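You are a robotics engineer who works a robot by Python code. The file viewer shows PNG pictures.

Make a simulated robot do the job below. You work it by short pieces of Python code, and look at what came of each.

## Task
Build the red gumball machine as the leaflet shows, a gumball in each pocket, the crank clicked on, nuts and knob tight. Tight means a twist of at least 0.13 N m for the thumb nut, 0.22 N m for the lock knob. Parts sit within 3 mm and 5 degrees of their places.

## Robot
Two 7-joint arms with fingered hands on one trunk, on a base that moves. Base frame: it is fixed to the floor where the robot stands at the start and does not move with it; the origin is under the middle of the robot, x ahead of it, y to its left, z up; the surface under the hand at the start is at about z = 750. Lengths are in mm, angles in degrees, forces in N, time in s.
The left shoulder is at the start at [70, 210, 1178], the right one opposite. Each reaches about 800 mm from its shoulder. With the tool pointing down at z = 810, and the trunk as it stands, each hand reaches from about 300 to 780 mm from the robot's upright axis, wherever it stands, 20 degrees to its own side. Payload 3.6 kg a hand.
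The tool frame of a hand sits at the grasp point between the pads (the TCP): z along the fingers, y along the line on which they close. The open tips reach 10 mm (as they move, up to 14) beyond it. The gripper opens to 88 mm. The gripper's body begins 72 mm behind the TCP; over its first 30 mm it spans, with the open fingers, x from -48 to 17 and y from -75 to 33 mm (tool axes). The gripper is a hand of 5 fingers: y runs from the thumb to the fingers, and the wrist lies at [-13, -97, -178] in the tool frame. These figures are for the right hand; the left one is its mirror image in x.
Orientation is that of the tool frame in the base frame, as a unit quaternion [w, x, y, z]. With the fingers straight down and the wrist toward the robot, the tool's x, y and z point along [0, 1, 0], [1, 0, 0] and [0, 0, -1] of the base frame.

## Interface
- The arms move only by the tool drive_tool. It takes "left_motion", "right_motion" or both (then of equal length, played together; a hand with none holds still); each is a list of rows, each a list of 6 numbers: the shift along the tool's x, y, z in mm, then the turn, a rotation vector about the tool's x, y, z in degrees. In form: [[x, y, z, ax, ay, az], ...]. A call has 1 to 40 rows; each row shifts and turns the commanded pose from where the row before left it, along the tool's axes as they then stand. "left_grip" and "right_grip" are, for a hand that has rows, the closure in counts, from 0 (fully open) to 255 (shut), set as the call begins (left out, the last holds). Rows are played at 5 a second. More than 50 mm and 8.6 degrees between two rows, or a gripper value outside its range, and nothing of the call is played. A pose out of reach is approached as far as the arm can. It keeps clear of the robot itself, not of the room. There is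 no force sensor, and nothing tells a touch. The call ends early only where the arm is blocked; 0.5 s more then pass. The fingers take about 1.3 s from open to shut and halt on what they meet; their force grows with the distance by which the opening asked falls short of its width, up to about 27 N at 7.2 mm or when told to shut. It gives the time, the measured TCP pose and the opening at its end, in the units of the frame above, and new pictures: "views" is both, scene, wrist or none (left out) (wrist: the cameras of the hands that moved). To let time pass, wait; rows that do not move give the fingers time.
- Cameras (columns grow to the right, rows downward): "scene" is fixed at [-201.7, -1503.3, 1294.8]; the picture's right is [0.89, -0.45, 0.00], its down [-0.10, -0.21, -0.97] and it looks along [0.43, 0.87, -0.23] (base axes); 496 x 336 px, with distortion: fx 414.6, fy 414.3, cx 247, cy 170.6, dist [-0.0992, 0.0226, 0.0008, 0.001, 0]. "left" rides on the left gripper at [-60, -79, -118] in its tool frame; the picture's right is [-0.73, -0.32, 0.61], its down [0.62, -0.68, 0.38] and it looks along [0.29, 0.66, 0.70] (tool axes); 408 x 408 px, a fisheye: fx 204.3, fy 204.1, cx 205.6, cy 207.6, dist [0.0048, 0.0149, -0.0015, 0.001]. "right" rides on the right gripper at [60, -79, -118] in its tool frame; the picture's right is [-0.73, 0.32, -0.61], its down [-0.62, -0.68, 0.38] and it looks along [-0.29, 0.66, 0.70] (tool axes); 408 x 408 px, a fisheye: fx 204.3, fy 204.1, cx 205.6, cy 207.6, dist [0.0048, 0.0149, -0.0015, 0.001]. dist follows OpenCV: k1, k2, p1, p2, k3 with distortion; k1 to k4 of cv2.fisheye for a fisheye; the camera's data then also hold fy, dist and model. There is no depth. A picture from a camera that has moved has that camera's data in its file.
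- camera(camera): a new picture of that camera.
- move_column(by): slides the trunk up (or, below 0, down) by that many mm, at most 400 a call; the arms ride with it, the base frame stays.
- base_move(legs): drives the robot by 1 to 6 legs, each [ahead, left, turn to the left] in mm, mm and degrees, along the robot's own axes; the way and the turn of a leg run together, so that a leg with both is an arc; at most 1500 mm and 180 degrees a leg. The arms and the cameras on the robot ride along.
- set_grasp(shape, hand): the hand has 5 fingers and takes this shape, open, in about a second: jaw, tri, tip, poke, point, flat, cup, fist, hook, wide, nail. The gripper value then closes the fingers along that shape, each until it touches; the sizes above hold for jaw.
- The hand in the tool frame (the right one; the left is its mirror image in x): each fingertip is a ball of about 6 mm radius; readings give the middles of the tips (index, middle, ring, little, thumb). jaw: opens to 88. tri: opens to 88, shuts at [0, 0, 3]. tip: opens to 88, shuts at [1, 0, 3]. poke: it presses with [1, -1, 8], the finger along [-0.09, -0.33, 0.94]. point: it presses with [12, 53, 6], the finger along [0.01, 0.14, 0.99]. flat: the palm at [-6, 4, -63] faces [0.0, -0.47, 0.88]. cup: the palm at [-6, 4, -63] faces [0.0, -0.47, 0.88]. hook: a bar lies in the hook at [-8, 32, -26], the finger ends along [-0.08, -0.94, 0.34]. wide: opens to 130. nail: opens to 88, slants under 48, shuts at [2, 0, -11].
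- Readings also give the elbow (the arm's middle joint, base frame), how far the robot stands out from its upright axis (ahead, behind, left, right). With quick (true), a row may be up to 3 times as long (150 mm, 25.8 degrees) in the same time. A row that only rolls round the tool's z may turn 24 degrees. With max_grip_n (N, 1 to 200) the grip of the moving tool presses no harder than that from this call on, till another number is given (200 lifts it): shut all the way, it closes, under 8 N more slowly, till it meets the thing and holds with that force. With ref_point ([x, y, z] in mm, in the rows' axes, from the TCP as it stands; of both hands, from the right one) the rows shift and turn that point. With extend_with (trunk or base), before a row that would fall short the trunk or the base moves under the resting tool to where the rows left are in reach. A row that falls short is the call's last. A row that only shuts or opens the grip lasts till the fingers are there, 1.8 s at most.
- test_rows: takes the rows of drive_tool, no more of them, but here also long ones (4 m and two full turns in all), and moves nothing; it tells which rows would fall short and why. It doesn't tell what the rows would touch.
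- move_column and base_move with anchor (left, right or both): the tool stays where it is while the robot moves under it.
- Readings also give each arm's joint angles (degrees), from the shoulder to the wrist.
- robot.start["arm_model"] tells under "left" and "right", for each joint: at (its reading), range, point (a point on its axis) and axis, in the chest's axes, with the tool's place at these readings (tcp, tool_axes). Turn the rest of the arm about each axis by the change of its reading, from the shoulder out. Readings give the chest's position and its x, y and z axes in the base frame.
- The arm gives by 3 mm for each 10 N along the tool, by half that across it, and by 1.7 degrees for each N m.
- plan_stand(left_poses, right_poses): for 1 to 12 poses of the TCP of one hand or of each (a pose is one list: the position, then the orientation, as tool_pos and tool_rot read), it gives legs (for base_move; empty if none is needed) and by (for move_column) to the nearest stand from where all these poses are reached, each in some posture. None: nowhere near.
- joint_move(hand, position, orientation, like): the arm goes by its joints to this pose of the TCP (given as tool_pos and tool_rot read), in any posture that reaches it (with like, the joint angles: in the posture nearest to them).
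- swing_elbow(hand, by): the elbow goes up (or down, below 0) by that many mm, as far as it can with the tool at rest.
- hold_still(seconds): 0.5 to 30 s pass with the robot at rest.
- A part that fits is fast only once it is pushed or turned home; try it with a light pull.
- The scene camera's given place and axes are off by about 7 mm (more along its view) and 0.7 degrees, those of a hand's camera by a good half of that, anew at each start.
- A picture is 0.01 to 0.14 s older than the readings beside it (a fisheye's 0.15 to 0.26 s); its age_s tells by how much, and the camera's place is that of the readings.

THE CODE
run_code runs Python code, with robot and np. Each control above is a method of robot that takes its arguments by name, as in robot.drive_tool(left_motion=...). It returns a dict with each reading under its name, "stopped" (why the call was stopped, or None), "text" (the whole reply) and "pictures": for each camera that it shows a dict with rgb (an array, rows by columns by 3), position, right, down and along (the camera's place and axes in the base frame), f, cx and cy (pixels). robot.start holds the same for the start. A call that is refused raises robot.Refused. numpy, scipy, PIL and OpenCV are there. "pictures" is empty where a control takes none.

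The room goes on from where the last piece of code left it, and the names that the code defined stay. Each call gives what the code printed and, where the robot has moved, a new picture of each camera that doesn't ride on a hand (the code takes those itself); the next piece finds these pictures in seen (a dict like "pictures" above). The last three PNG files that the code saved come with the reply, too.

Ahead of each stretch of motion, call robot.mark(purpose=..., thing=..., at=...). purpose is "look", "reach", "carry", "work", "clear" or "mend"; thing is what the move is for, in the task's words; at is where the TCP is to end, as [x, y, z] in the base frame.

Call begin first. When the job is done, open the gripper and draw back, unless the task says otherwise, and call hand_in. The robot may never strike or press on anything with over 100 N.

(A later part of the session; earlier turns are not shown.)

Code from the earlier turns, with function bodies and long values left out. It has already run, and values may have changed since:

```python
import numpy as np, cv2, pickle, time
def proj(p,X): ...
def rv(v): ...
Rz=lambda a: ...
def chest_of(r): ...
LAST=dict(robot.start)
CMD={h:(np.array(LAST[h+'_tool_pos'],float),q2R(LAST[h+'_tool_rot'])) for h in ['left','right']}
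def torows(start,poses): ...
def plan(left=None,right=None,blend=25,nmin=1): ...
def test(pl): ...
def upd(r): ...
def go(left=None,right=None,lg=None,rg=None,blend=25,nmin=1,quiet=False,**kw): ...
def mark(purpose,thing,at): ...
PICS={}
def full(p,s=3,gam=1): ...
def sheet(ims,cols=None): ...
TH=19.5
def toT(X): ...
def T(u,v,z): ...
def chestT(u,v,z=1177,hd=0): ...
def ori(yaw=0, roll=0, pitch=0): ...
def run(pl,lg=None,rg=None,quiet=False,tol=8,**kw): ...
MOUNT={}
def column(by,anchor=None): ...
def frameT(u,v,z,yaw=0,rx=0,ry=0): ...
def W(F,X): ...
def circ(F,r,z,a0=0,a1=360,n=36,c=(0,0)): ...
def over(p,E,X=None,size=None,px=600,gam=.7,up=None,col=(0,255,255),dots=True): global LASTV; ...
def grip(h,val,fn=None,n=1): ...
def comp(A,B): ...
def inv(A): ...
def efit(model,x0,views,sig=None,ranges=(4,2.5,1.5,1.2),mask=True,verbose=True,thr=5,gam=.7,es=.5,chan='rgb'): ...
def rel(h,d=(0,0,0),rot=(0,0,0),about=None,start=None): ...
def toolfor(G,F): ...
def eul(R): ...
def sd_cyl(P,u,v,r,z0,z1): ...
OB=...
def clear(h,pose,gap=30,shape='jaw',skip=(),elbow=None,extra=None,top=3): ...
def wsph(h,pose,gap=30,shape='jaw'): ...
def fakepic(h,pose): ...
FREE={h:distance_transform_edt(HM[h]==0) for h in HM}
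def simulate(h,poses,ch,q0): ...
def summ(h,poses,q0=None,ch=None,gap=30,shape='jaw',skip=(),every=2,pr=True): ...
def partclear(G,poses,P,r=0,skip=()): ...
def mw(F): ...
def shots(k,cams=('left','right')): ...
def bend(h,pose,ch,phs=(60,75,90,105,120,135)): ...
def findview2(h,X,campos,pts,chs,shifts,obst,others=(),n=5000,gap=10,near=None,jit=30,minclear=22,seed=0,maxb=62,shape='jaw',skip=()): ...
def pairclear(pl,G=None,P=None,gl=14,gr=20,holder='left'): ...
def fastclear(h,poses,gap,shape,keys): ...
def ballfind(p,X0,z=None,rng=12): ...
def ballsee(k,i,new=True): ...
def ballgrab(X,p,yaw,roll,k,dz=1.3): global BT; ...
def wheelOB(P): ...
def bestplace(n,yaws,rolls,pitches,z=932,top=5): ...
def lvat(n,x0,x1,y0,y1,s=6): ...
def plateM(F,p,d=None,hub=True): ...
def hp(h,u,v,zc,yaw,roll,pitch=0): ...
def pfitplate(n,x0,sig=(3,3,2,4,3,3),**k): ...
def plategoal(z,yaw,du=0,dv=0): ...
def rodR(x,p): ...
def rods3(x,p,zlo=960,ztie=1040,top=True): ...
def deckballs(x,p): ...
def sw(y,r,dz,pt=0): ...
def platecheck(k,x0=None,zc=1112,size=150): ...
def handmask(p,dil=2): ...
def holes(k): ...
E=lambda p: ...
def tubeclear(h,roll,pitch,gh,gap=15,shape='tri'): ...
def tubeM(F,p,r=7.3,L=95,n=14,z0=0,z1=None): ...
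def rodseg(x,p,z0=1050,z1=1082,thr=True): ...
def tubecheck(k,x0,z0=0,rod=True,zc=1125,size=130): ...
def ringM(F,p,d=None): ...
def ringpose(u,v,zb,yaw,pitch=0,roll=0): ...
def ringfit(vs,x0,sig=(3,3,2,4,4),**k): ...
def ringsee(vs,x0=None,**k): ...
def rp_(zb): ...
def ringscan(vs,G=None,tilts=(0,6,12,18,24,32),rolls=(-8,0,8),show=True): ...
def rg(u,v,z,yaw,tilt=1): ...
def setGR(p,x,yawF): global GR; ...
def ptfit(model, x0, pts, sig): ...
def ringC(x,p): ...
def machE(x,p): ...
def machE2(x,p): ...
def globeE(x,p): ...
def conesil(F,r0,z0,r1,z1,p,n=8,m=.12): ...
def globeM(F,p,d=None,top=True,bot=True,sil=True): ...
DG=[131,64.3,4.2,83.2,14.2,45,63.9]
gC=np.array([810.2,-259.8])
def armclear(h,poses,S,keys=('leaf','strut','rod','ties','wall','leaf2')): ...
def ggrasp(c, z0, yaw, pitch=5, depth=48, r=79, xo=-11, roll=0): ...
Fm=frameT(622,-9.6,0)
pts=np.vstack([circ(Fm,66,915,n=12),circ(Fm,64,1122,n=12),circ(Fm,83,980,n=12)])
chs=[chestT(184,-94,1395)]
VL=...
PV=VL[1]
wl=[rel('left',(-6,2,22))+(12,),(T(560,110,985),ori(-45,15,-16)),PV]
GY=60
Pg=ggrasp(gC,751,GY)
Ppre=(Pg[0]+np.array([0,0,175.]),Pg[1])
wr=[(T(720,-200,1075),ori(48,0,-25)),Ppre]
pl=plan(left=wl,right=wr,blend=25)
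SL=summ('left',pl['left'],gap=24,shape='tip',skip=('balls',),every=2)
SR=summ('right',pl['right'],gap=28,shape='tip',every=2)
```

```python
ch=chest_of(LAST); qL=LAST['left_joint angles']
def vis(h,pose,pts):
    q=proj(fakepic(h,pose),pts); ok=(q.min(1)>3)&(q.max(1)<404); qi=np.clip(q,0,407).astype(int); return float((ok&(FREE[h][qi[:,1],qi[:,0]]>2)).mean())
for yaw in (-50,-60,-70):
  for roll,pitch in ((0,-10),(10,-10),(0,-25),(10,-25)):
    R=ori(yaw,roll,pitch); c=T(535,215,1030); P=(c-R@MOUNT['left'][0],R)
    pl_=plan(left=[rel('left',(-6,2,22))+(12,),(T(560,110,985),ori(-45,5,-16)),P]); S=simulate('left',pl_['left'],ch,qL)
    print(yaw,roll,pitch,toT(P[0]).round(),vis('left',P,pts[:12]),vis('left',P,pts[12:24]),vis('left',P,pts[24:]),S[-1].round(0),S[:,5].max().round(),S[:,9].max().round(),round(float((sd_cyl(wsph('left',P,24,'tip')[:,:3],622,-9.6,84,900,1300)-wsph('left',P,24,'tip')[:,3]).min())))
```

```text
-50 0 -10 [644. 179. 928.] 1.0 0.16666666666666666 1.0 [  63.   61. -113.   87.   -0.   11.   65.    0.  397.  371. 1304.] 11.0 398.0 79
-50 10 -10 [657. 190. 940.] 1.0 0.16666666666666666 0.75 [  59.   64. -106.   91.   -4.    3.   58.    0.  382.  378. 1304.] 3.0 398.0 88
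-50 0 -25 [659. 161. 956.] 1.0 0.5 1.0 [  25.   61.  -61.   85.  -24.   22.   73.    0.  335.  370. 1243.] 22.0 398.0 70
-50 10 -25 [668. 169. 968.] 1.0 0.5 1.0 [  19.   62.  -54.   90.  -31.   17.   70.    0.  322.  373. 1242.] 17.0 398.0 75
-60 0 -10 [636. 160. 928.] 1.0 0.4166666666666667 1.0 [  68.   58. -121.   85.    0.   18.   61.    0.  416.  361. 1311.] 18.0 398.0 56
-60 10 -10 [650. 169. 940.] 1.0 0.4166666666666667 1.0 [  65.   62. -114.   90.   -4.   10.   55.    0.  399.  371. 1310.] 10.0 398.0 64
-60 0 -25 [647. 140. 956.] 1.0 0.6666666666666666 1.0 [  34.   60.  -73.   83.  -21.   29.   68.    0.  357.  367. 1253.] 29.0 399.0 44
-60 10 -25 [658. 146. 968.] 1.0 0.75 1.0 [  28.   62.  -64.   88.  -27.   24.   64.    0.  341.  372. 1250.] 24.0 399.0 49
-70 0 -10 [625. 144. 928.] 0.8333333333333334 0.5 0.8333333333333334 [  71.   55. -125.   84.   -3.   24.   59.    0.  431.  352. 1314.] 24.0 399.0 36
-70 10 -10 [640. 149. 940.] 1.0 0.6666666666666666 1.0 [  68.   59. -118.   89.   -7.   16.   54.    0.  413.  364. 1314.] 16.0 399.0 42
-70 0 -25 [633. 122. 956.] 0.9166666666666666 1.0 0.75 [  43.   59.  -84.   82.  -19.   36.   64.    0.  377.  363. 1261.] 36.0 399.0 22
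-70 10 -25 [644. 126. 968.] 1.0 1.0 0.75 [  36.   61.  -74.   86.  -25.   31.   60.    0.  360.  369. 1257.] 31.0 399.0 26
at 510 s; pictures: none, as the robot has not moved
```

```python
res=[]
for cu,cv,cz in [(u_,v_,z_) for u_ in (440,470,500) for v_ in (130,160,190) for z_ in (1020,1050,1080)]:
 for yaw in (-35,-50,-65):
  for roll,pitch in ((0,0),(10,-8),(0,-15),(-10,-10),(15,-18)):
    R=ori(yaw,roll,pitch); c=T(cu,cv,cz); P=(c-R@MOUNT['left'][0],R)
    v=(vis('left',P,pts[:12]),vis('left',P,pts[12:24]),vis('left',P,pts[24:]))
    if v[0]<1 or v[1]<.4 or v[2]<.9: continue
    Sp=wsph('left',P,24,'tip'); cl=float((sd_cyl(Sp[:,:3],622,-9.6,84,900,1300)-Sp[:,3]).min())
    if cl<35: continue
    S=simulate('left',[(CMD['left'][0]*.5+P[0]*.5,ori(yaw*.5-8,roll/2,pitch/2-8)),P],ch,qL)
    res.append((S[-1,5],cu,cv,cz,yaw,roll,pitch,toT(P[0]).round(),np.round(v,2),round(cl),S[-1].round(0)))
res.sort(key=lambda r:r[0])
for r in res[:14]: print(r[1:])
```

```text
(440, 130, 1080, -35, 10, -8, array([561., 139., 986.]), array([1. , 0.7, 1. ]), 42, array([  36.,   74.,  -86.,  125.,   -5.,  -33.,   60.,    0.,  317.,  402., 1305.]))
(470, 130, 1080, -35, 10, -8, array([591., 139., 986.]), array([1. , 0.6, 1. ]), 36, array([  41.,   72.,  -87.,  121.,    2.,  -31.,   56.,    0.,  334.,  396., 1300.]))
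(440, 130, 1050, -35, 10, -8, array([561., 139., 956.]), array([1. , 0.6, 1. ]), 42, array([  34.,   71.,  -87.,  120.,  -11.,  -31.,   64.,    0.,  322.,  395., 1288.]))
(500, 130, 1080, -35, 10, -8, array([621., 139., 986.]), array([1. , 0.4, 1. ]), 35, array([  46.,   69.,  -89.,  116.,    8.,  -30.,   51.,    0.,  351.,  389., 1297.]))
(440, 130, 1020, -35, 10, -8, array([561., 139., 926.]), array([1. , 0.4, 1. ]), 42, array([  31.,   68.,  -87.,  114.,  -17.,  -29.,   69.,    0.,  326.,  387., 1270.]))
(470, 130, 1050, -35, 10, -8, array([591., 139., 956.]), array([1. , 0.4, 1. ]), 36, array([  38.,   68.,  -88.,  116.,   -5.,  -29.,   60.,    0.,  338.,  389., 1284.]))
(440, 130, 1080, -35, 0, 0, array([539., 134., 962.]), array([1. , 0.5, 1. ]), 46, array([  43.,   73.,  -93.,  122.,   16.,  -29.,   50.,    0.,  330.,  399., 1306.]))
(470, 130, 1080, -35, 0, 0, array([569., 134., 962.]), array([1. , 0.4, 1. ]), 36, array([  48.,   70.,  -95.,  117.,   23.,  -28.,   46.,    0.,  348.,  393., 1303.]))
(440, 160, 1080, -35, 10, -8, array([561., 169., 986.]), array([1. , 0.6, 1. ]), 71, array([  36.,   78.,  -86.,  123.,   -6.,  -27.,   61.,    0.,  305.,  409., 1322.]))
(440, 160, 1080, -35, 15, -18, array([ 577.,  162., 1011.]), array([1. , 0.8, 1. ]), 62, array([  29.,   80.,  -80.,  124.,  -31.,  -27.,   79.,    0.,  296.,  411., 1322.]))
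(440, 160, 1050, -35, 15, -18, array([577., 162., 981.]), array([1. , 0.8, 1. ]), 62, array([  26.,   76.,  -80.,  119.,  -38.,  -26.,   84.,    0.,  300.,  405., 1302.]))
(440, 160, 1050, -35, 10, -8, array([561., 169., 956.]), array([1. , 0.5, 1. ]), 71, array([  33.,   75.,  -86.,  118.,  -13.,  -26.,   67.,    0.,  311.,  403., 1303.]))
(470, 160, 1080, -35, 10, -8, array([591., 169., 986.]), array([1. , 0.5, 1. ]), 66, array([  41.,   75.,  -87.,  119.,    2.,  -26.,   56.,    0.,  321.,  404., 1315.]))
(440, 160, 1020, -35, 15, -18, array([577., 162., 951.]), array([1. , 0.6, 1. ]), 62, array([  23.,   72.,  -79.,  113.,  -45.,  -25.,   89.,    0.,  303.,  397., 1282.]))
at 510 s; pictures: none, as the robot has not moved
```

```python
R=ori(-38,10,-8); PV=(T(470,160,1058)-R@MOUNT['left'][0],R); print(toT(PV[0]))
wl=[rel('left',(-8,2,24))+(12,),(T(555,100,968),ori(-28,5,-12)),PV]
pl=plan(left=wl,right=wr,blend=20); print(len(pl['left']))
SL=summ('left',pl['left'],gap=24,shape='tip',skip=('balls',),every=3); print(fastclear('left',pl['left'],24,'tip',['ties','wheel','ring']).round().T)
mark('reach','globe',Ppre[0]); run(pl)
upd(robot.set_grasp(shape='jaw',hand='right'))
shots(159)
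xg2=efit(lambda x,p:globeM(frameT(x[0],x[1],751),p,[x[2]]+DG[1:]),[810.2,-259.8,131],['R159'],sig=[3,3,2],ranges=(3,2,1.5,1.2),thr=3)
sheet([full(PICS['L159'],2),full(PICS['R159'],2)],2).save('a.png')
over('R159',globeM(frameT(xg2[0],xg2[1],751),PICS['R159'],[xg2[2]]+DG[1:]),px=900,size=220,gam=1.5).save('b.png')
```

```text
[591.7 163.  964.2]
8
left
[[  22.4   46.6  -80.5  116.6  -23.2  -56.7   82.3    0.2  343.5  317.9 1180.8]
 [  25.2   57.9  -81.3  123.4  -19.   -50.1   77.8    0.   334.5  359.2 1225.5]
 [  36.8   71.7  -86.3  117.1   -5.6  -25.9   61.2    0.1  326.3  396.6 1295. ]
 [  40.3   72.5  -88.6  114.6   -1.1  -22.2   56.     0.   329.   398.1 1301.9]]
[((1, 0), 'wheel'), ((5, 0), 'deck'), ((11, 0), 'ring'), ((21, 0), 'spacer'), ((22, 0), 'body')]
[[24. 27. 31. 31. 43. 60. 79. 91.]
 [ 1. 11. 21. 30. 50. 70. 89. 99.]
 [11. 21. 33. 42. 56. 71. 88. 98.]]
left T [590.7 163.4 963.9] errT [-1.   0.3 -0.3] rerr [ 0.2 -0.   0.2] gap 23.1 
   q [38.9, 72.6, -87.5, 115.2, -2.0, -23.1, 56.3] elbowT [ 326.5  397.  1299.4]
right T [ 762.8 -321.5 1008.8] errT [ 1.3  0.6 -0.2] rerr [ 0.5 -0.2 -0.1] gap 28.1 
   q [65.8, 44.1, -87.0, 69.1, 102.8, -45.6, -46.7] elbowT [ 471.3 -498.8 1296. ]
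t 512.5 chestT [ 184.6  -95.  1392.8] stopped None
x [ 809.6 -257.9  131.2] 
 sd [0.3 0.4 0.8] 
 {'R159': (110, 0.13)}
at 514 s; pictures: scene, a.png, b.png
```

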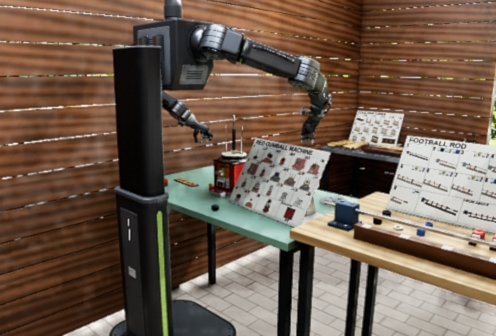

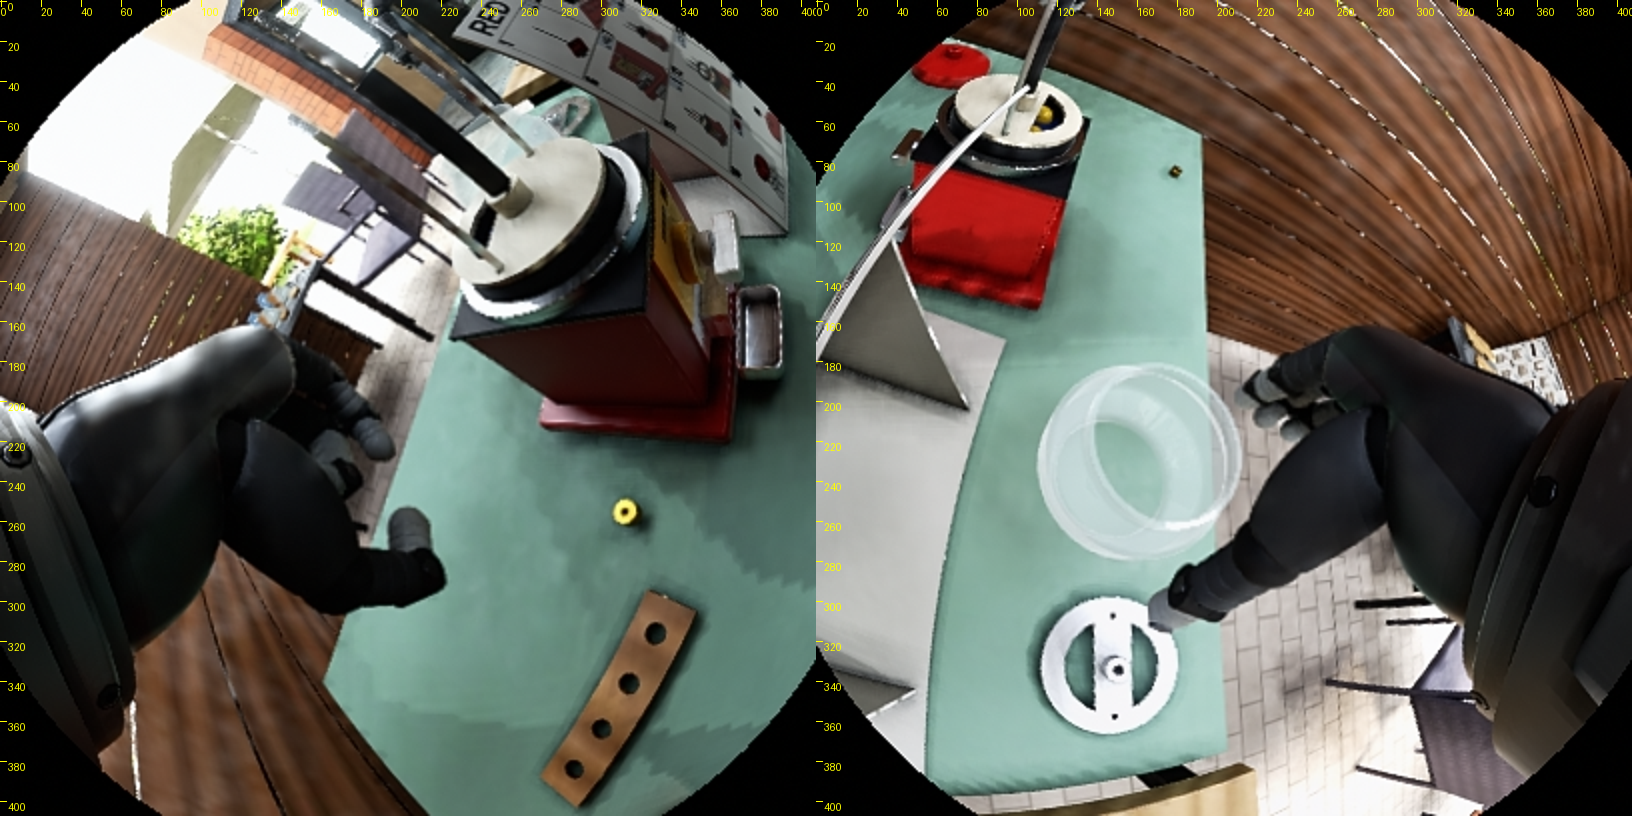

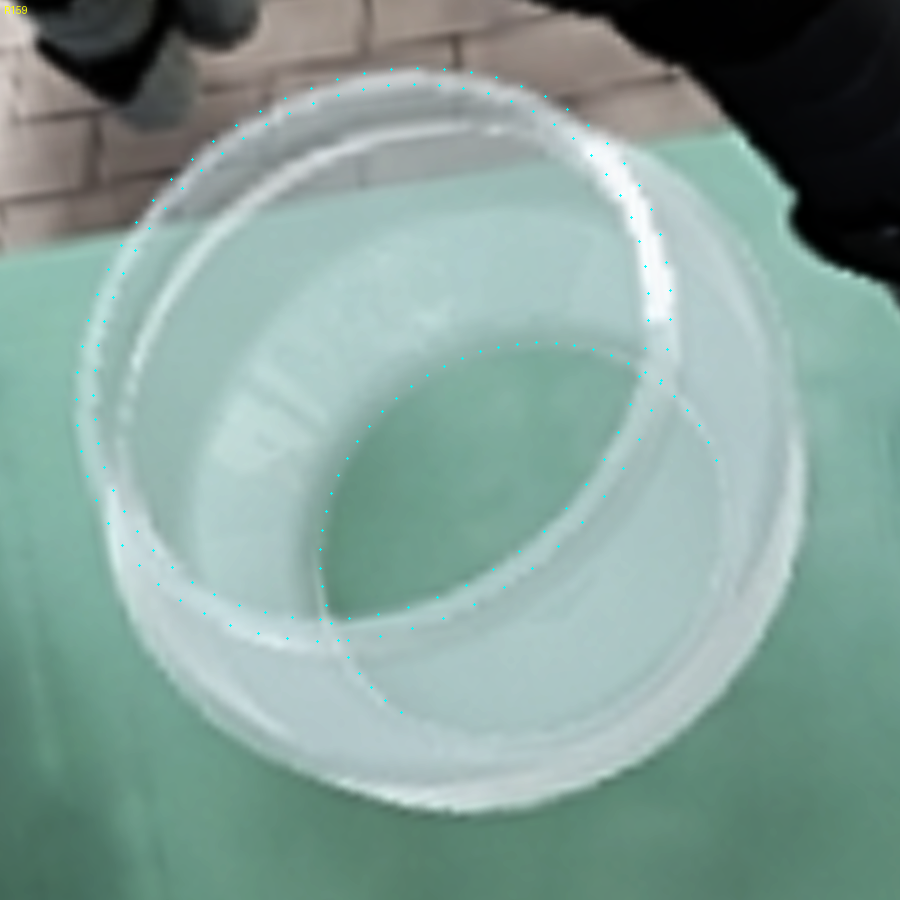

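```python
print(clear('left',rel('left',(0,0,-80)),gap=24,shape='tip',top=3), clear('right',rel('right',(0,0,-80)),gap=88,top=3))
column(-80)
shots(160)
xg2=efit(lambda x,p:globeM(frameT(x[0],x[1],751),p,[x[2]]+DG[1:]),[809.6,-258.5,131],['R160'],sig=[3,3,2],ranges=(3,2,1.5,1.2),thr=3)
sheet([full(PICS['R160'],2),over('R160',globeM(frameT(xg2[0],xg2[1],751),PICS['R160'],[xg2[2]]+DG[1:]),px=816,size=220,gam=1.5)]).save('b.png')
gC=xg2[:2]; Pg=ggrasp(gC,751,GY)
pl=plan(right=[(Pg[0]+np.array([0,0,70.]),Pg[1],15),Pg+(12,)],blend=10); S=summ('right',pl['right'],gap=66,skip=('globe',),every=3); print(armclear('right',pl['right'],S)); print(test(pl)); print(LAST['right_fingertips'])
```

```text
[(73, 'deck'), (74, 'ring'), (77, 'body')] [(26, 'globe'), (56, 'leaf'), (116, 'strut')]
left T [591.3 163.8 883.8] errT [0. 0. 0.] rerr [0. 0. 0.] gap 23.1 
   q [40.1, 72.4, -89.1, 114.9, -3.2, -23.0, 57.7] elbowT [ 325.5  397.7 1224. ]
right T [ 762.4 -320.9  930.5] errT [0. 0. 0.] rerr [0. 0. 0.] gap 81.3 
   q [66.4, 43.8, -88.3, 68.7, 103.7, -44.9, -47.1] elbowT [ 474.2 -496.  1218.7]
t 517.7 chestT [ 184.4  -94.  1314.6] stopped None
x [ 809.2 -258.2  131.7] 
 sd [0.3 0.5 0.6] 
 {'R160': (80, 0.07)}
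right
[[  65.7   42.9  -88.4   67.4  103.7  -44.4  -47.6    0.1  476.3 -492.9 1214.4]
 [  61.9   39.5  -87.8   61.2  105.3  -42.5  -52.6    0.3  478.6 -477.9 1194.8]
 [  58.1   35.3  -86.1   53.3  107.9  -41.5  -59.2    0.   480.8 -459.  1174.9]
 [  56.3   32.9  -84.9   48.5  109.4  -41.3  -63.1    0.2  481.8 -447.4 1164.7]]
[((37, 3), 'leaf'), ((71, 8), 'table'), ((74, 8), 'strut'), ((203, 8), 'base'), ((213, 1), 'deck')]
[((16, 8), 'leaf'), ((70, 8), 'strut'), ((192, 0), 'leaf2'), ((291, 3), 'ties')]
9 rows: every row is in reach
right fingertips at the last pose, as now bent (base frame): [[828.0, 0.0, 826.0], [841.0, -3.0, 824.0], [855.0, -4.0, 828.0], [868.0, -7.0, 844.0], [814.0, -98.0, 836.0]]
every row is in reach
right fingertips at the last pose, as now bent (base frame): [[828.0, 0.0, 826.0], [841.0, -3.0, 824.0], [855.0, -4.0, 828.0], [868.0, -7.0, 844.0], [814.0, -98.0, 836.0]]
[[5.7, 48.9, 1.7], [-9.6, 48.8, 3.8], [-22.9, 50.3, 0.0], [-35.6, 47.8, -16.2], [0.1, -49.3, 1.0]]
at 520 s; pictures: scene, b.png
```

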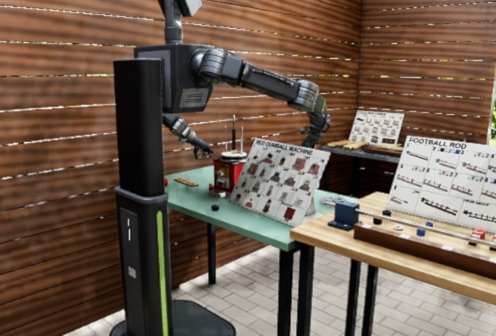

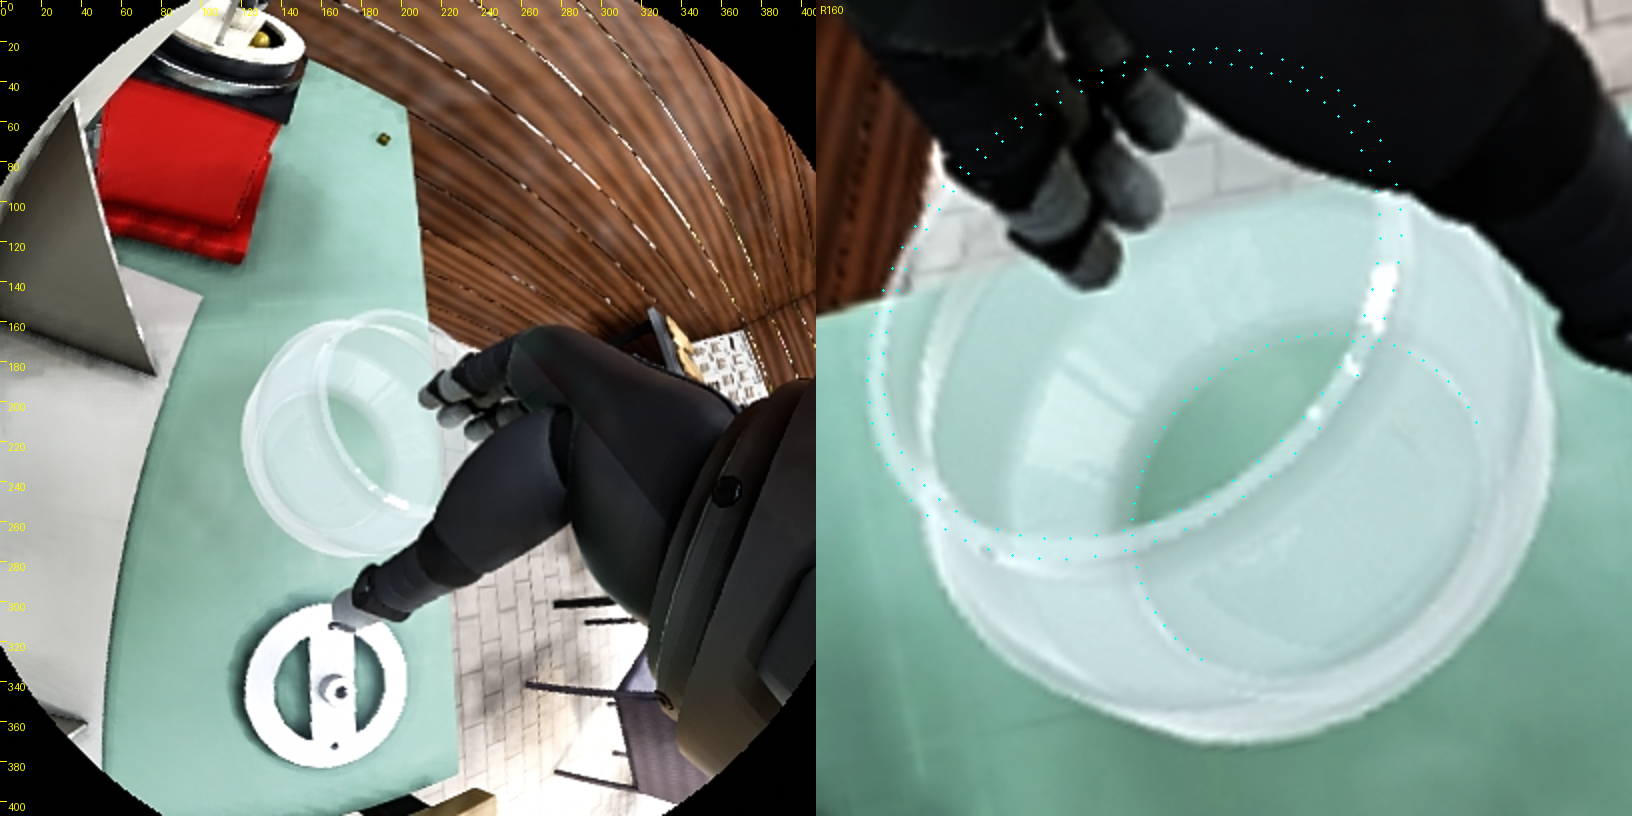

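```python
def sd_globe(P,F,d=None):
    H,ro,t,Rb,hn,hc,rb=d or DG; Q=(P-F[0])@F[1]; q=np.stack([np.hypot(Q[:,0],Q[:,1]),Q[:,2]],1)
    pr=np.array([(rb-2,2),(rb-2,hn),(Rb-2,hc),(Rb-2,H-hc),(ro-2,H-hn),(ro-2,H-2)]); best=np.full(len(q),1e9)
    for A,B in zip(pr[:-1],pr[1:]):
        t_=np.clip((q-A)@(B-A)/((B-A)@(B-A)),0,1); best=np.minimum(best,np.linalg.norm(q-A-t_[:,None]*(B-A),axis=1))
    return best-2
Fg0=frameT(gC[0],gC[1],751)
for GY in (60,64,68):
    Pg=ggrasp(gC,751,GY)
    pl=plan(right=[(Pg[0]+np.array([0,0,70.]),Pg[1],15),Pg+(12,)],blend=10); S=summ('right',pl['right'],pr=False); print(GY,bend('right',Pg,chest_of(LAST)),S[-1].round(),armclear('right',pl['right'],S)[:1],test(pl)[:30])
for gap in (66,40,20,4):
    Sp=wsph('right',Pg,gap,'jaw'); print(gap,(sd_globe(Sp[:,:3],Fg0)-Sp[:,3]).round()[:33])
print([round(float((lambda Sp:(sd_globe(Sp[:,:3],Fg0)-Sp[:,3]).min())(wsph('right',ps,66,'jaw')))) for ps in pl['right']])
```

```text
9 rows: every row is in reach
right fingertips at the last pose, as now bent (base frame): [[828.0, 0.0, 826.0], [841.0, -3.0, 824.0], [855.0, -4.0, 828.0], [868.0, -7.0, 844.0], [814.0, -98.0, 836.0]]
60 (37, 569) [  56.   33.  -85.   49.  109.  -41.  -63.    0.  482. -447. 1165.] [((16, 8), 'leaf')] every row is in reach
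right fi
9 rows: every row is in reach
right fingertips at the last pose, as now bent (base frame): [[829.0, -2.0, 826.0], [843.0, -4.0, 824.0], [857.0, -4.0, 827.0], [870.0, -6.0, 844.0], [823.0, -100.0, 836.0]]
64 (42, 578) [  56.   30.  -83.   43.  112.  -46.  -71.    0.  488. -435. 1163.] [((19, 8), 'leaf')] every row is in reach
right fi
9 rows: every row is in reach
right fingertips at the last pose, as now bent (base frame): [[831.0, -3.0, 825.0], [845.0, -4.0, 823.0], [859.0, -3.0, 827.0], [872.0, -4.0, 843.0], [832.0, -102.0, 835.0]]
68 (48, 588) [  57.   27.  -82.   35.  114.  -50.  -80.    0.  495. -419. 1161.] [((24, 8), 'leaf')] every row is in reach
right fi
66 [29. 27. 16.  7.  2. 31. 30. 19.  9.  4. 30. 28. 18.  8.  3. 20. 18. 10.  3. -0.  9. 27. 50.  9. 27. 49.  9. 28. 51. 20. 28. 27. 32.]
40 [18. 18. 11.  4.  2. 20. 20. 14.  7.  4. 19. 19. 13.  5.  3.  9.  9.  5.  0. -0.  9. 27. 50.  9. 27. 49.  9. 28. 51. 19. 15. 16. 26.]
20 [ 8. 11.  8.  2.  2. 10. 13. 10.  5.  4.  9. 11.  9.  3.  3.  1.  2.  2. -1. -0.  9. 27. 50.  9. 27. 49.  9. 28. 51. 18.  5.  8. 21.]
4 [ 0.  5.  5.  1.  2.  2.  6.  7.  3.  4.  1.  6.  6.  2.  3. -5. -3. -1. -3. -0.  9. 27. 50.  9. 27. 49.  9. 28. 51. 17. -3.  2. 17.]
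[35, 24, 15, 11, 8, 8, 7, 3, 0]
at 522 s; pictures: scene
```

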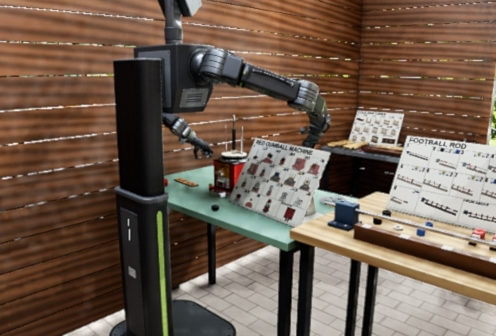

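```python
GY=62; Pg=ggrasp(gC,751,GY,pitch=4,depth=46)
pl=plan(right=[(Pg[0]+np.array([0,0,70.]),Pg[1],15),(Pg[0]+np.array([0,0,15.]),Pg[1],14),Pg+(7,)],blend=10)
mark('reach','globe',Pg[0]); run(pl,rg=62,max_grip_n=200)
shots(161)
xg3=efit(lambda x,p:globeM(frameT(x[0],x[1],751),p,[x[2]]+DG[1:]),[*gC,131.3],['R161'],sig=[3,3,2],ranges=(3,2,1.5,1.2),thr=3)
sheet([full(PICS['R161'],2),over('R161',globeM(frameT(gC[0],gC[1],751),PICS['R161']),px=816,size=240,gam=1.2)]).save('b.png')
print(LAST['right_fingertips'])
```

```text
right T [ 762.7 -322.1  835.9] errT [-0.   0.1 -0.1] rerr [-0.1  0.4  0.1] gap 68.4 
   q [55.1, 32.2, -81.3, 46.4, 109.6, -43.9, -67.8] elbowT [ 478.9 -445.  1159.3]
t 524.1 chestT [ 184.   -92.4 1314.7] stopped None
x [ 808.9 -261.7  132.7] 
 sd [0.5 0.8 0.4] 
 {'R161': (74, 0.13)}
[[4.6, 39.5, 3.9], [-8.5, 38.4, 3.0], [-23.4, 39.9, -0.4], [-36.5, 39.2, -12.0], [0.3, -39.6, 3.1]]
at 525 s; pictures: scene, b.png
```

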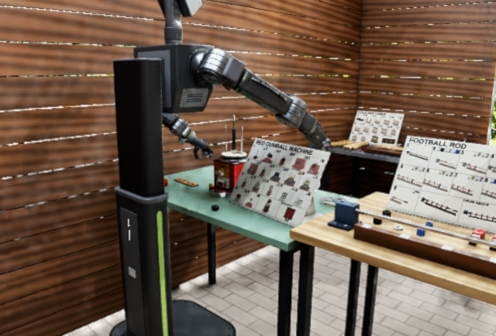

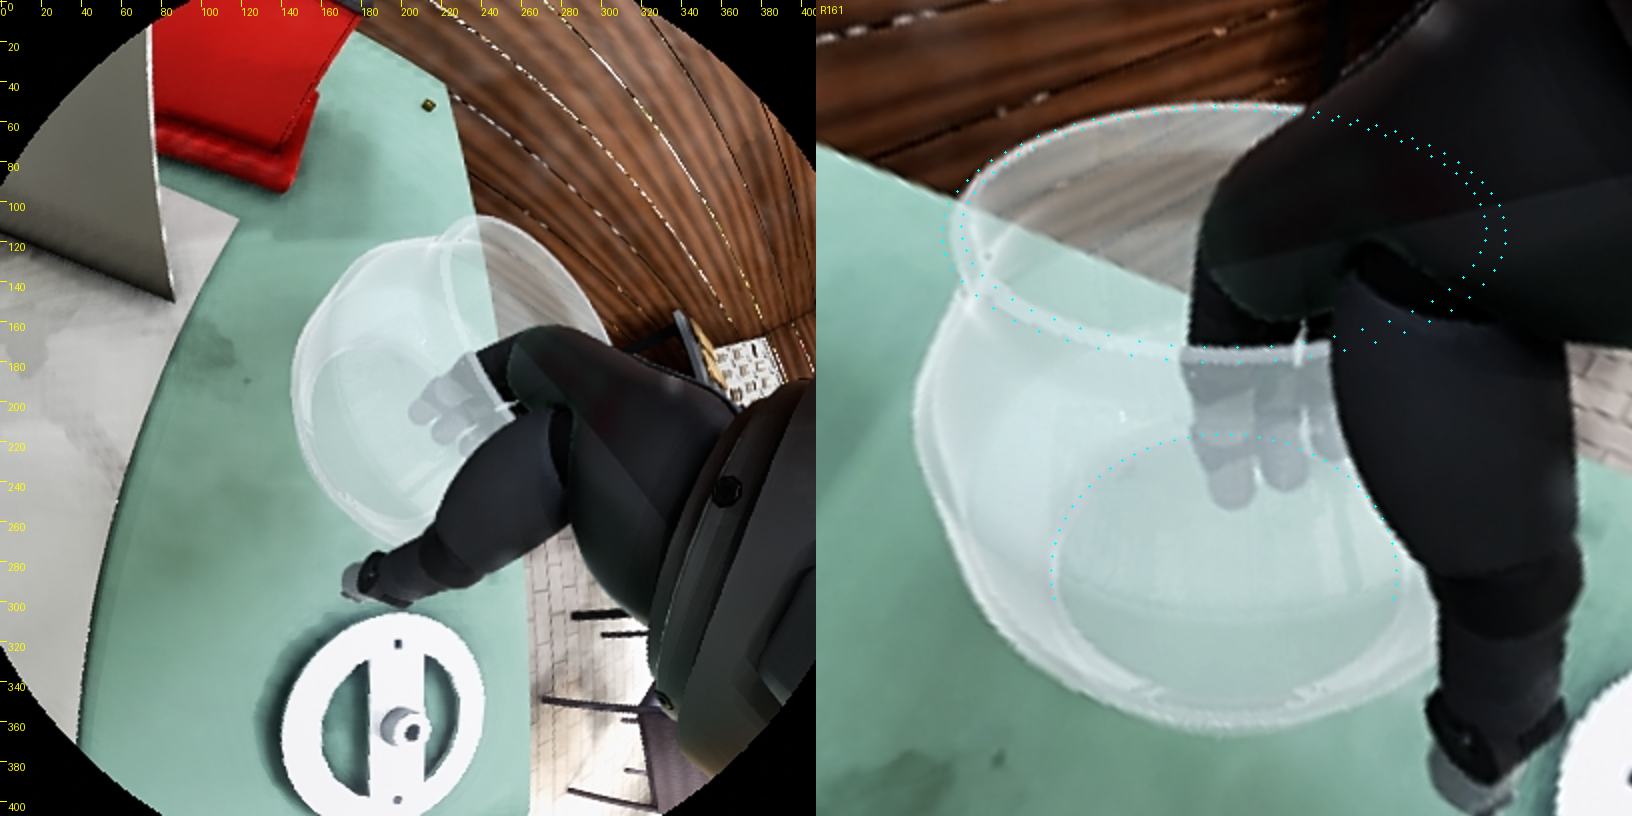

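```python
r=upd(robot.drive_tool(right_motion=[[0,-1.5,0,0,0,0]],right_grip=150)); CMD['right']=(CMD['right'][0]-1.5*CMD['right'][1][:,1],CMD['right'][1])
grip('right',255)
shots(162)
def gsee(vs,x0,sig=(4,4,4,5,5),ranges=(4,3,2,1.5,1.2),show='b.png',size=240,gam=1.2):
    x=efit(lambda x,p:globeM(frameT(*x[:3],0,*x[3:]),p),x0,vs,sig=sig,ranges=ranges,thr=3); F=frameT(*x[:3],0,*x[3:])
    if show: sheet([over(n,globeM(F,PICS[n]),X=F[0]+F[1][:,2]*65,px=900,size=size,gam=gam) for n in vs]).save(show)
    return x,F
x,Fg=gsee(['R162'],[809,-260,752,0,0])
full(PICS['R162'],2).save('a.png')
```

```text
right gap 7.4 [[6.7, 5.6, 1.8], [-9.1, 4.2, 0.7], [-22.5, 4.0, 1.9], [-35.4, 31.3, -9.2], [2.4, -5.6, 0.4]] T [ 762.5 -324.   834.4] t 527.0 None
x [ 808.1 -260.4  749.4   -1.3    0.9] 
 sd [2.2 2.4 1.2 0.4 0.4] 
 {'R162': (49, 0.22)}
at 528 s; pictures: scene, b.png, a.png
```

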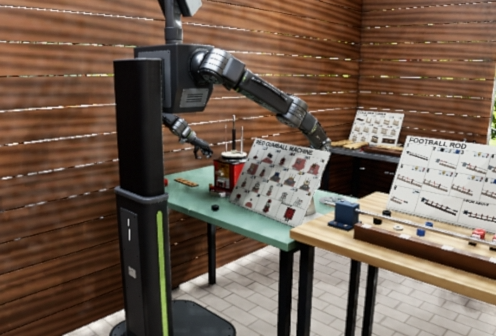

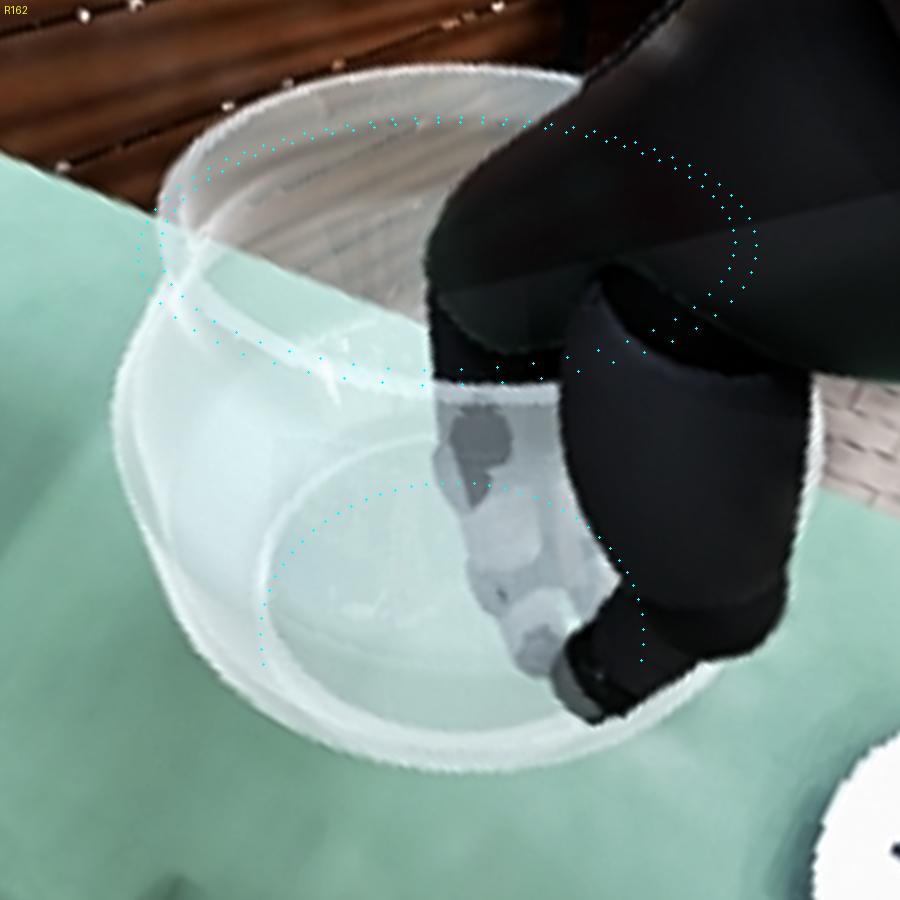

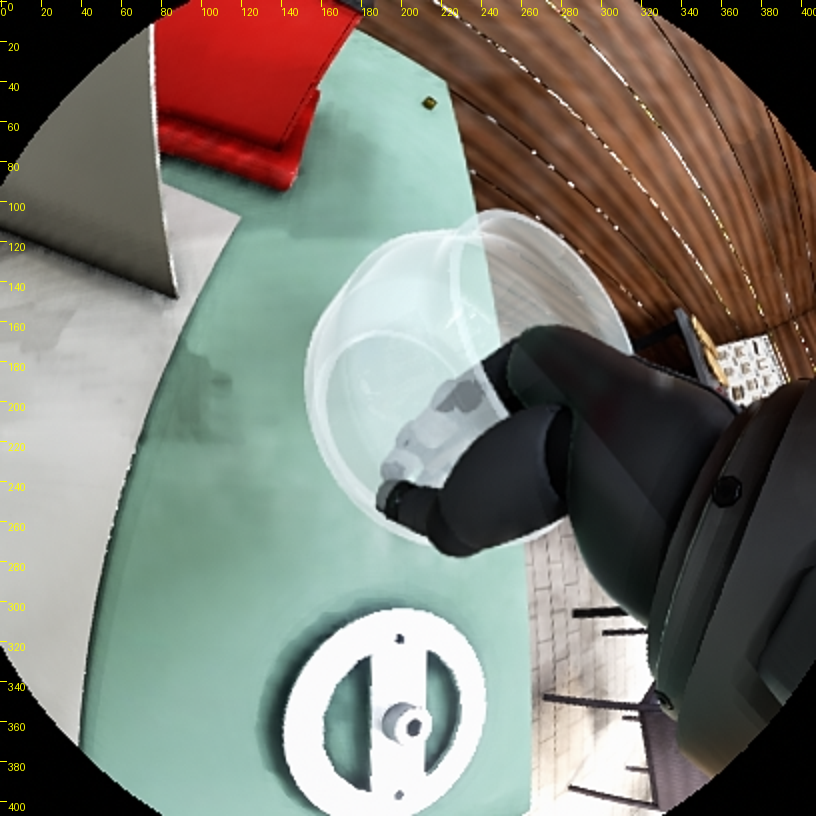

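```python
def globeC(x,p):
    F=frameT(*x[:3],0,*x[3:5]); H,ro,t,Rb,hn,hc,rb=DG
    c=F[1].T@(p['position']-F[0]); a=np.degrees(np.arctan2(c[1],c[0]))
    # 0 near outer top,1 near inner top,2 far outer top,3 far inner bottom, 4 near outer bottom
    return [circ(F,ro,H,a-85,a+85,80),circ(F,ro-t,H,a-85,a+85,80),circ(F,ro,H,a+40,a+320,120),circ(F,rb-t,0,a+40,a+320,120),circ(F,rb,0,a-85,a+85,80)]
x=ptfit(globeC,[815,-250,757,6,-4],[('R162',2,[(300,78),(400,66),(500,66),(570,77),(200,130),(158,210)]),('R162',1,[(350,368),(450,381),(550,381),(250,325)]),('R162',0,[(300,365),(450,400),(550,402)]),('R162',3,[(430,440),(350,462),(290,520),(267,590)])],[10,10,10,10,10])
x,Fg=gsee(['R162'],x,ranges=(2,1.5,1.2))
GG=comp(inv(PICS['R162']['toolb']),Fg); print(GG[0],GG[1][:,2]); 
print('tips',[(round(float(np.hypot(*q[:2])),1),round(float(q[2]),1)) for q in (W(PICS['R162']['toolb'],np.array(LAST['right_fingertips']))-Fg[0])@Fg[1]])
print('lowest',W(Fg,circ((np.zeros(3),np.eye(3)),64,0))[:,2].min())
```

```text
[ 815.4 -257.6  758.7    4.1   -2.9] sd [1.1 1.  0.7 0.3 0.3]
[ 1.5  0.1 -0.1 -0.6  0.8 -1.1  1.  -0.2 -0.3  0.7 -0.6 -0.1  0.3 -0.3  0.3 -0.4 -0.1  0.  -0.4  0.1 -0.1  0.1]
x [ 814.5 -258.4  759.1    4.5   -2.7] 
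 sd [1.2 1.2 0.5 0.2 0.2] 
 {'R162': (79, 0.1)}
[-15.2  87.9  68. ] [ 0.  -0.2 -1. ]
tips [(73.0, 79.5), (71.2, 80.7), (72.8, 81.1), (47.3, 85.7), (82.9, 82.3)]
lowest 753.3115614776003
at 528 s; pictures: b.png
```

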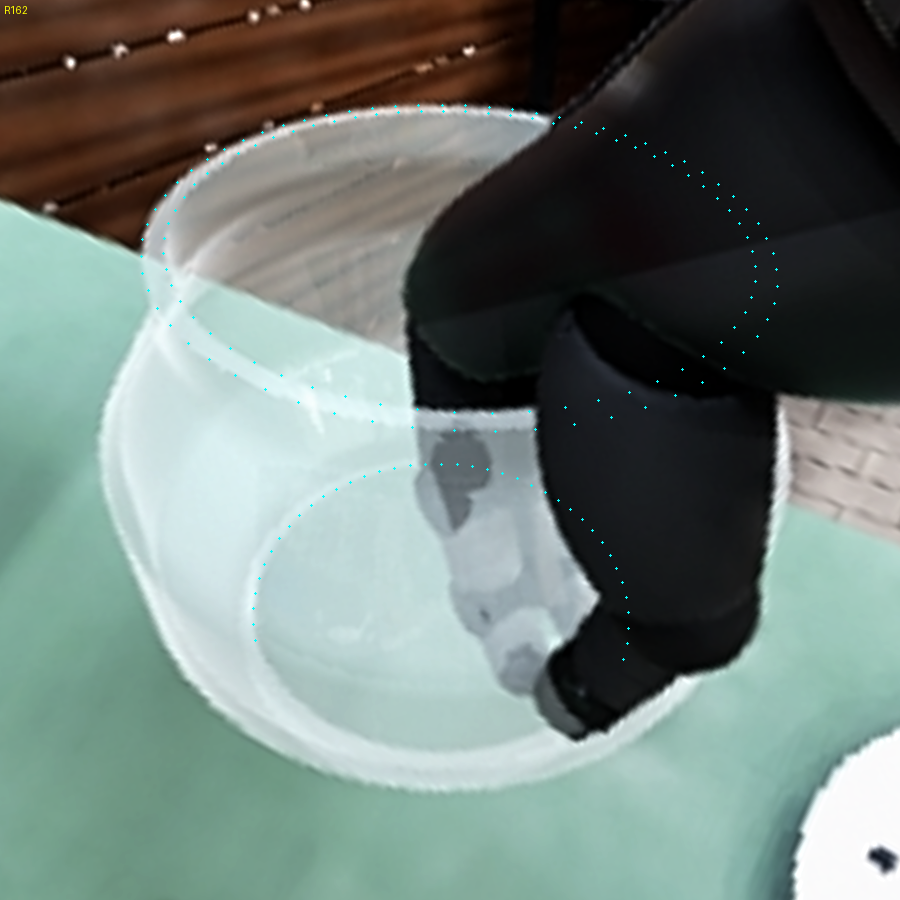

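```python
mark('carry','globe',T(560,-45,1000))
go(right=[rel('right',(0,0,20))+(6,)])
shots(163)
def gx(p):
    F=comp(p['toolb'],GG); n_=F[1][:,2]@Rz(TH); return list(toT(F[0]))+[-np.degrees(np.arcsin(n_[1])),np.degrees(np.arcsin(n_[0]))]
x0=gx(PICS['R163']); print(np.round(x0,1))
x,Fg=gsee(['R163'],x0,ranges=(3,2,1.5,1.2)); print(LAST['right_fingertips'])
```

```text
right T [ 760.8 -324.3  855.2] errT [-1.2 -0.8 -0.9] rerr [-0.2  0.2  0. ] gap 5.8 
   q [56.7, 36.2, -82.3, 53.6, 107.1, -43.9, -62.4] elbowT [ 472.3 -463.3 1172.7]
t 529.0 chestT [ 183.7  -94.3 1313.9] stopped None
[ 813.5 -257.6  780.1    4.9   -2.8]
x [ 813.6 -258.5  778.9    4.5   -2.2] 
 sd [1.3 1.2 0.5 0.2 0.2] 
 {'R163': (78, 0.1)}
[[4.0, 5.2, 2.0], [-9.1, 4.2, 0.7], [-23.8, 2.8, 0.4], [-35.8, 33.4, -10.3], [1.6, -4.8, 0.5]]
at 529 s; pictures: scene, b.png
```

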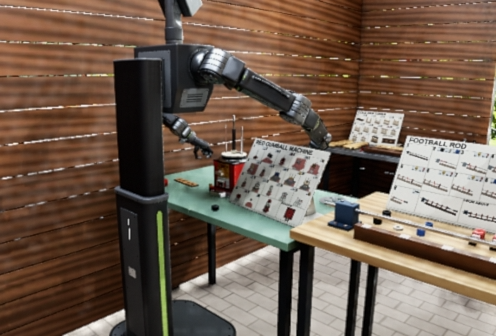

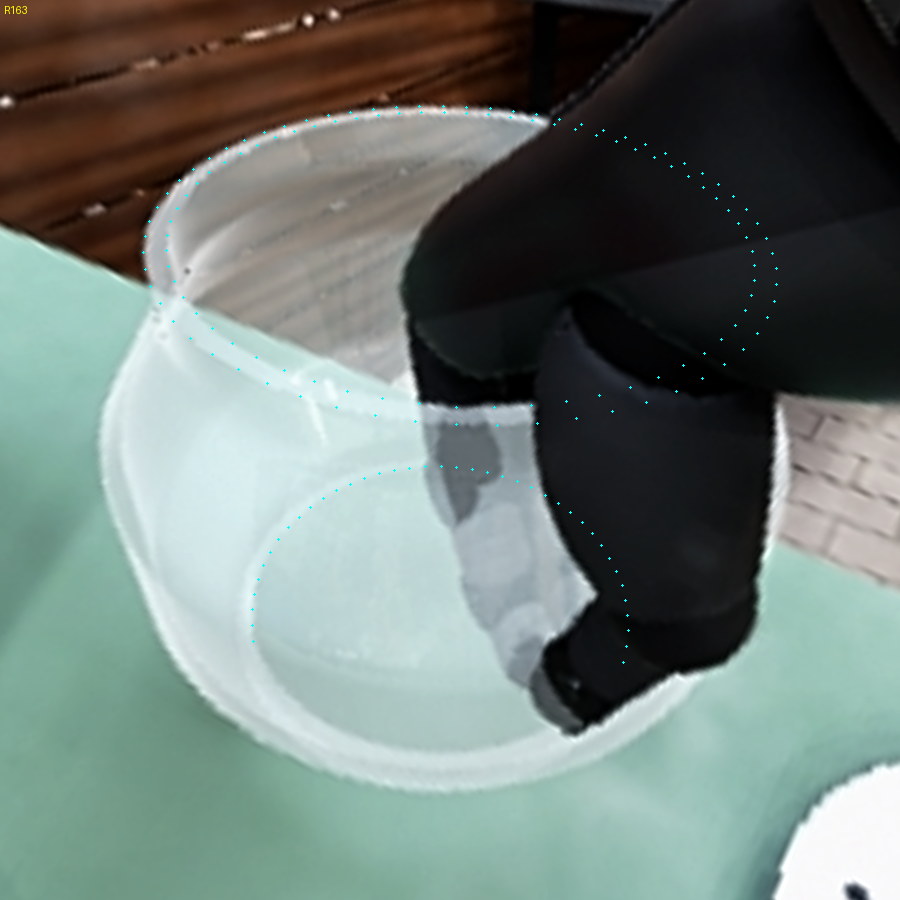

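```python
GG=comp(inv(PICS['R163']['toolb']),Fg)
column(88)
def gp(u,v,z,yaw,tilt=0):
    F=frameT(u,v,z,yaw-62); ax=Rz(TH+yaw)@np.array([0,-1.,0]); return toolfor(GG,(F[0],rv(ax*tilt)@F[1]))
P=gp(813.6,-258.5,867,62,5); print(toT(P[0]),eul(P[1]),toT(CMD['right'][0]),eul(CMD['right'][1]))
I3=(np.zeros(3),np.eye(3)); PGL=np.vstack([circ(I3,r_,z_,n=36) for r_,z_ in ((62,2),(62,14),(72,30),(81,45),(81,86),(62,129))])
del OB['globe']
wr=[gp(805,-250,1020,62,5)+(28,),gp(745,-165,1130,58,5)+(25,),gp(622,-9.6,1126,52,3)+(22,)]
pl=plan(right=wr,blend=60); print(len(pl['right'])); S=summ('right',pl['right'],gap=6,every=2); print(armclear('right',pl['right'],S)); print(partclear(GG,pl['right'],PGL,2)); print(test(pl))
w2=wr+[gp(622,-9.6,1075,46,0)+(12,),gp(622,-9.6,1005,28,0)+(12,),gp(622,-9.6,945,26,0)+(12,)]
pl2=plan(right=w2,blend=20); S=summ('right',pl2['right'][-18:],q0=S[-1,:7],gap=6,every=2); print(len(pl2['right']))
print(robot.test_rows(right_motion=torows(CMD['right'],pl2['right'][1::2]))['text'])
```

```text
left T [590.9 163.8 972. ] errT [0. 0. 0.] rerr [0. 0. 0.] gap 23.1 
   q [40.2, 72.3, -89.3, 114.7, -3.7, -22.9, 58.2] elbowT [ 328.3  400.5 1311.3]
right T [ 760.5 -323.9  941.5] errT [0. 0. 0.] rerr [0. 0. 0.] gap 5.8 
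   q [57.9, 36.2, -85.3, 53.3, 110.1, -42.6, -63.3] elbowT [ 477.4 -464.  1264.2]
t 531.0 chestT [ 185.5  -94.  1403.3] stopped None
[ 761.1 -323.4  942.4] [61.9  0.   4.2] [ 760.5 -323.9  941.5] [62.   0.2  4.1]
23
right
[[  59.6   37.8  -86.3   56.8  108.9  -43.   -60.1    0.   479.2 -470.4 1273. ]
 [  65.6   43.6  -88.6   68.3  105.3  -44.7  -50.2    0.   474.8 -495.8 1303.4]
 [  71.4   47.6  -89.3   76.6  103.1  -48.1  -43.     0.   470.4 -512.4 1330.4]
 [  76.7   50.6  -89.8   85.   100.3  -50.6  -34.1    0.   465.5 -523.8 1352.8]
 [  81.    52.1  -90.8   94.4   95.6  -51.5  -22.2    0.   462.7 -529.6 1369.1]
 [  85.1   52.4  -90.9  102.1   92.   -53.6  -11.1    0.   463.5 -530.7 1384.3]
 [  88.6   51.3  -90.7  108.8   88.6  -55.9   -0.1    0.   468.5 -526.6 1397. ]
 [  89.5   48.6  -91.8  114.8   82.5  -56.4   11.8    0.   478.6 -516.3 1400. ]
 [  90.2   44.7  -92.6  119.6   76.7  -58.    23.5    0.   492.6 -500.4 1402.2]
 [  90.8   39.5  -93.2  123.2   71.6  -60.5   34.8    0.   509.2 -478.  1404.5]
 [  91.5   33.1  -94.   125.6   67.6  -63.5   45.4    0.   526.6 -448.7 1408. ]
 [  92.4   27.7  -94.7  126.5   65.3  -65.7   53.     0.1  538.7 -422.5 1412.5]]
[((76, 0), 'leaf'), ((108, 22), 'rod'), ((126, 0), 'strut'), ((135, 21), 'ties'), ((164, 22), 'spacer')]
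[((116, 0), 'leaf'), ((173, 0), 'strut'), ((223, 0), 'leaf2'), ((261, 22), 'rod')]
[((21, 18), 'rod'), ((60, 22), 'ties'), ((65, 0), 'strut'), ((85, 19), 'spacer')]
23 rows: every row is in reach
right fingertips at the last pose, as now bent (base frame): [[548.0, 135.0, 1202.0], [560.0, 130.0, 1203.0], [573.0, 126.0, 1203.0], [595.0, 150.0, 1211.0], [547.0, 125.0, 1205.0]]
every row is in reach
right fingertips at the last pose, as now bent (base frame): [[548.0, 135.0, 1202.0], [560.0, 130.0, 1203.0], [573.0, 126.0, 1203.0], [595.0, 150.0, 1211.0], [547.0, 125.0, 1205.0]]
right
[[  92.5   31.6  -94.9  125.9   67.1  -63.5   47.8    0.   530.1 -441.5 1412.3]
 [  92.1   26.4  -96.8  125.8   63.5  -65.6   55.8    0.2  541.5 -415.7 1410. ]
 [  90.3   24.   -99.2  124.2   60.4  -66.4   60.1    0.2  545.8 -403.6 1399.8]
 [  88.5   21.3 -101.8  122.8   56.3  -67.6   66.5    0.   549.6 -390.4 1389.2]
 [  86.9   18.4 -104.7  121.6   51.7  -69.2   75.2    0.   552.9 -375.2 1379.4]
 [  85.5   15.1 -107.8  119.8   47.9  -70.8   83.7    0.   555.5 -358.4 1370.4]
 [  83.6   12.5 -110.4  117.5   44.8  -71.6   89.6    0.2  556.  -345.2 1358.8]
 [  80.9   11.7 -112.4  115.2   41.6  -70.6   90.9    0.2  553.9 -340.9 1343.7]
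 [  78.2   10.8 -114.1  112.5   38.6  -69.6   92.     0.2  551.  -336.6 1328.6]
 [  77.5   10.6 -114.5  111.8   37.9  -69.3   92.3    0.1  550.2 -335.5 1324.8]]
[((23, 16), 'ties'), ((28, 14), 'rod'), ((30, 17), 'spacer'), ((88, 17), 'leaf'), ((88, 17), 'wheel')]
38
every row is in reach
right fingertips at the last pose, as now bent (base frame): [[527.0, 163.0, 1025.0], [535.0, 153.0, 1026.0], [545.0, 143.0, 1026.0], [576.0, 156.0, 1032.0], [522.0, 154.0, 1028.0]]
at 531 s; pictures: scene
```

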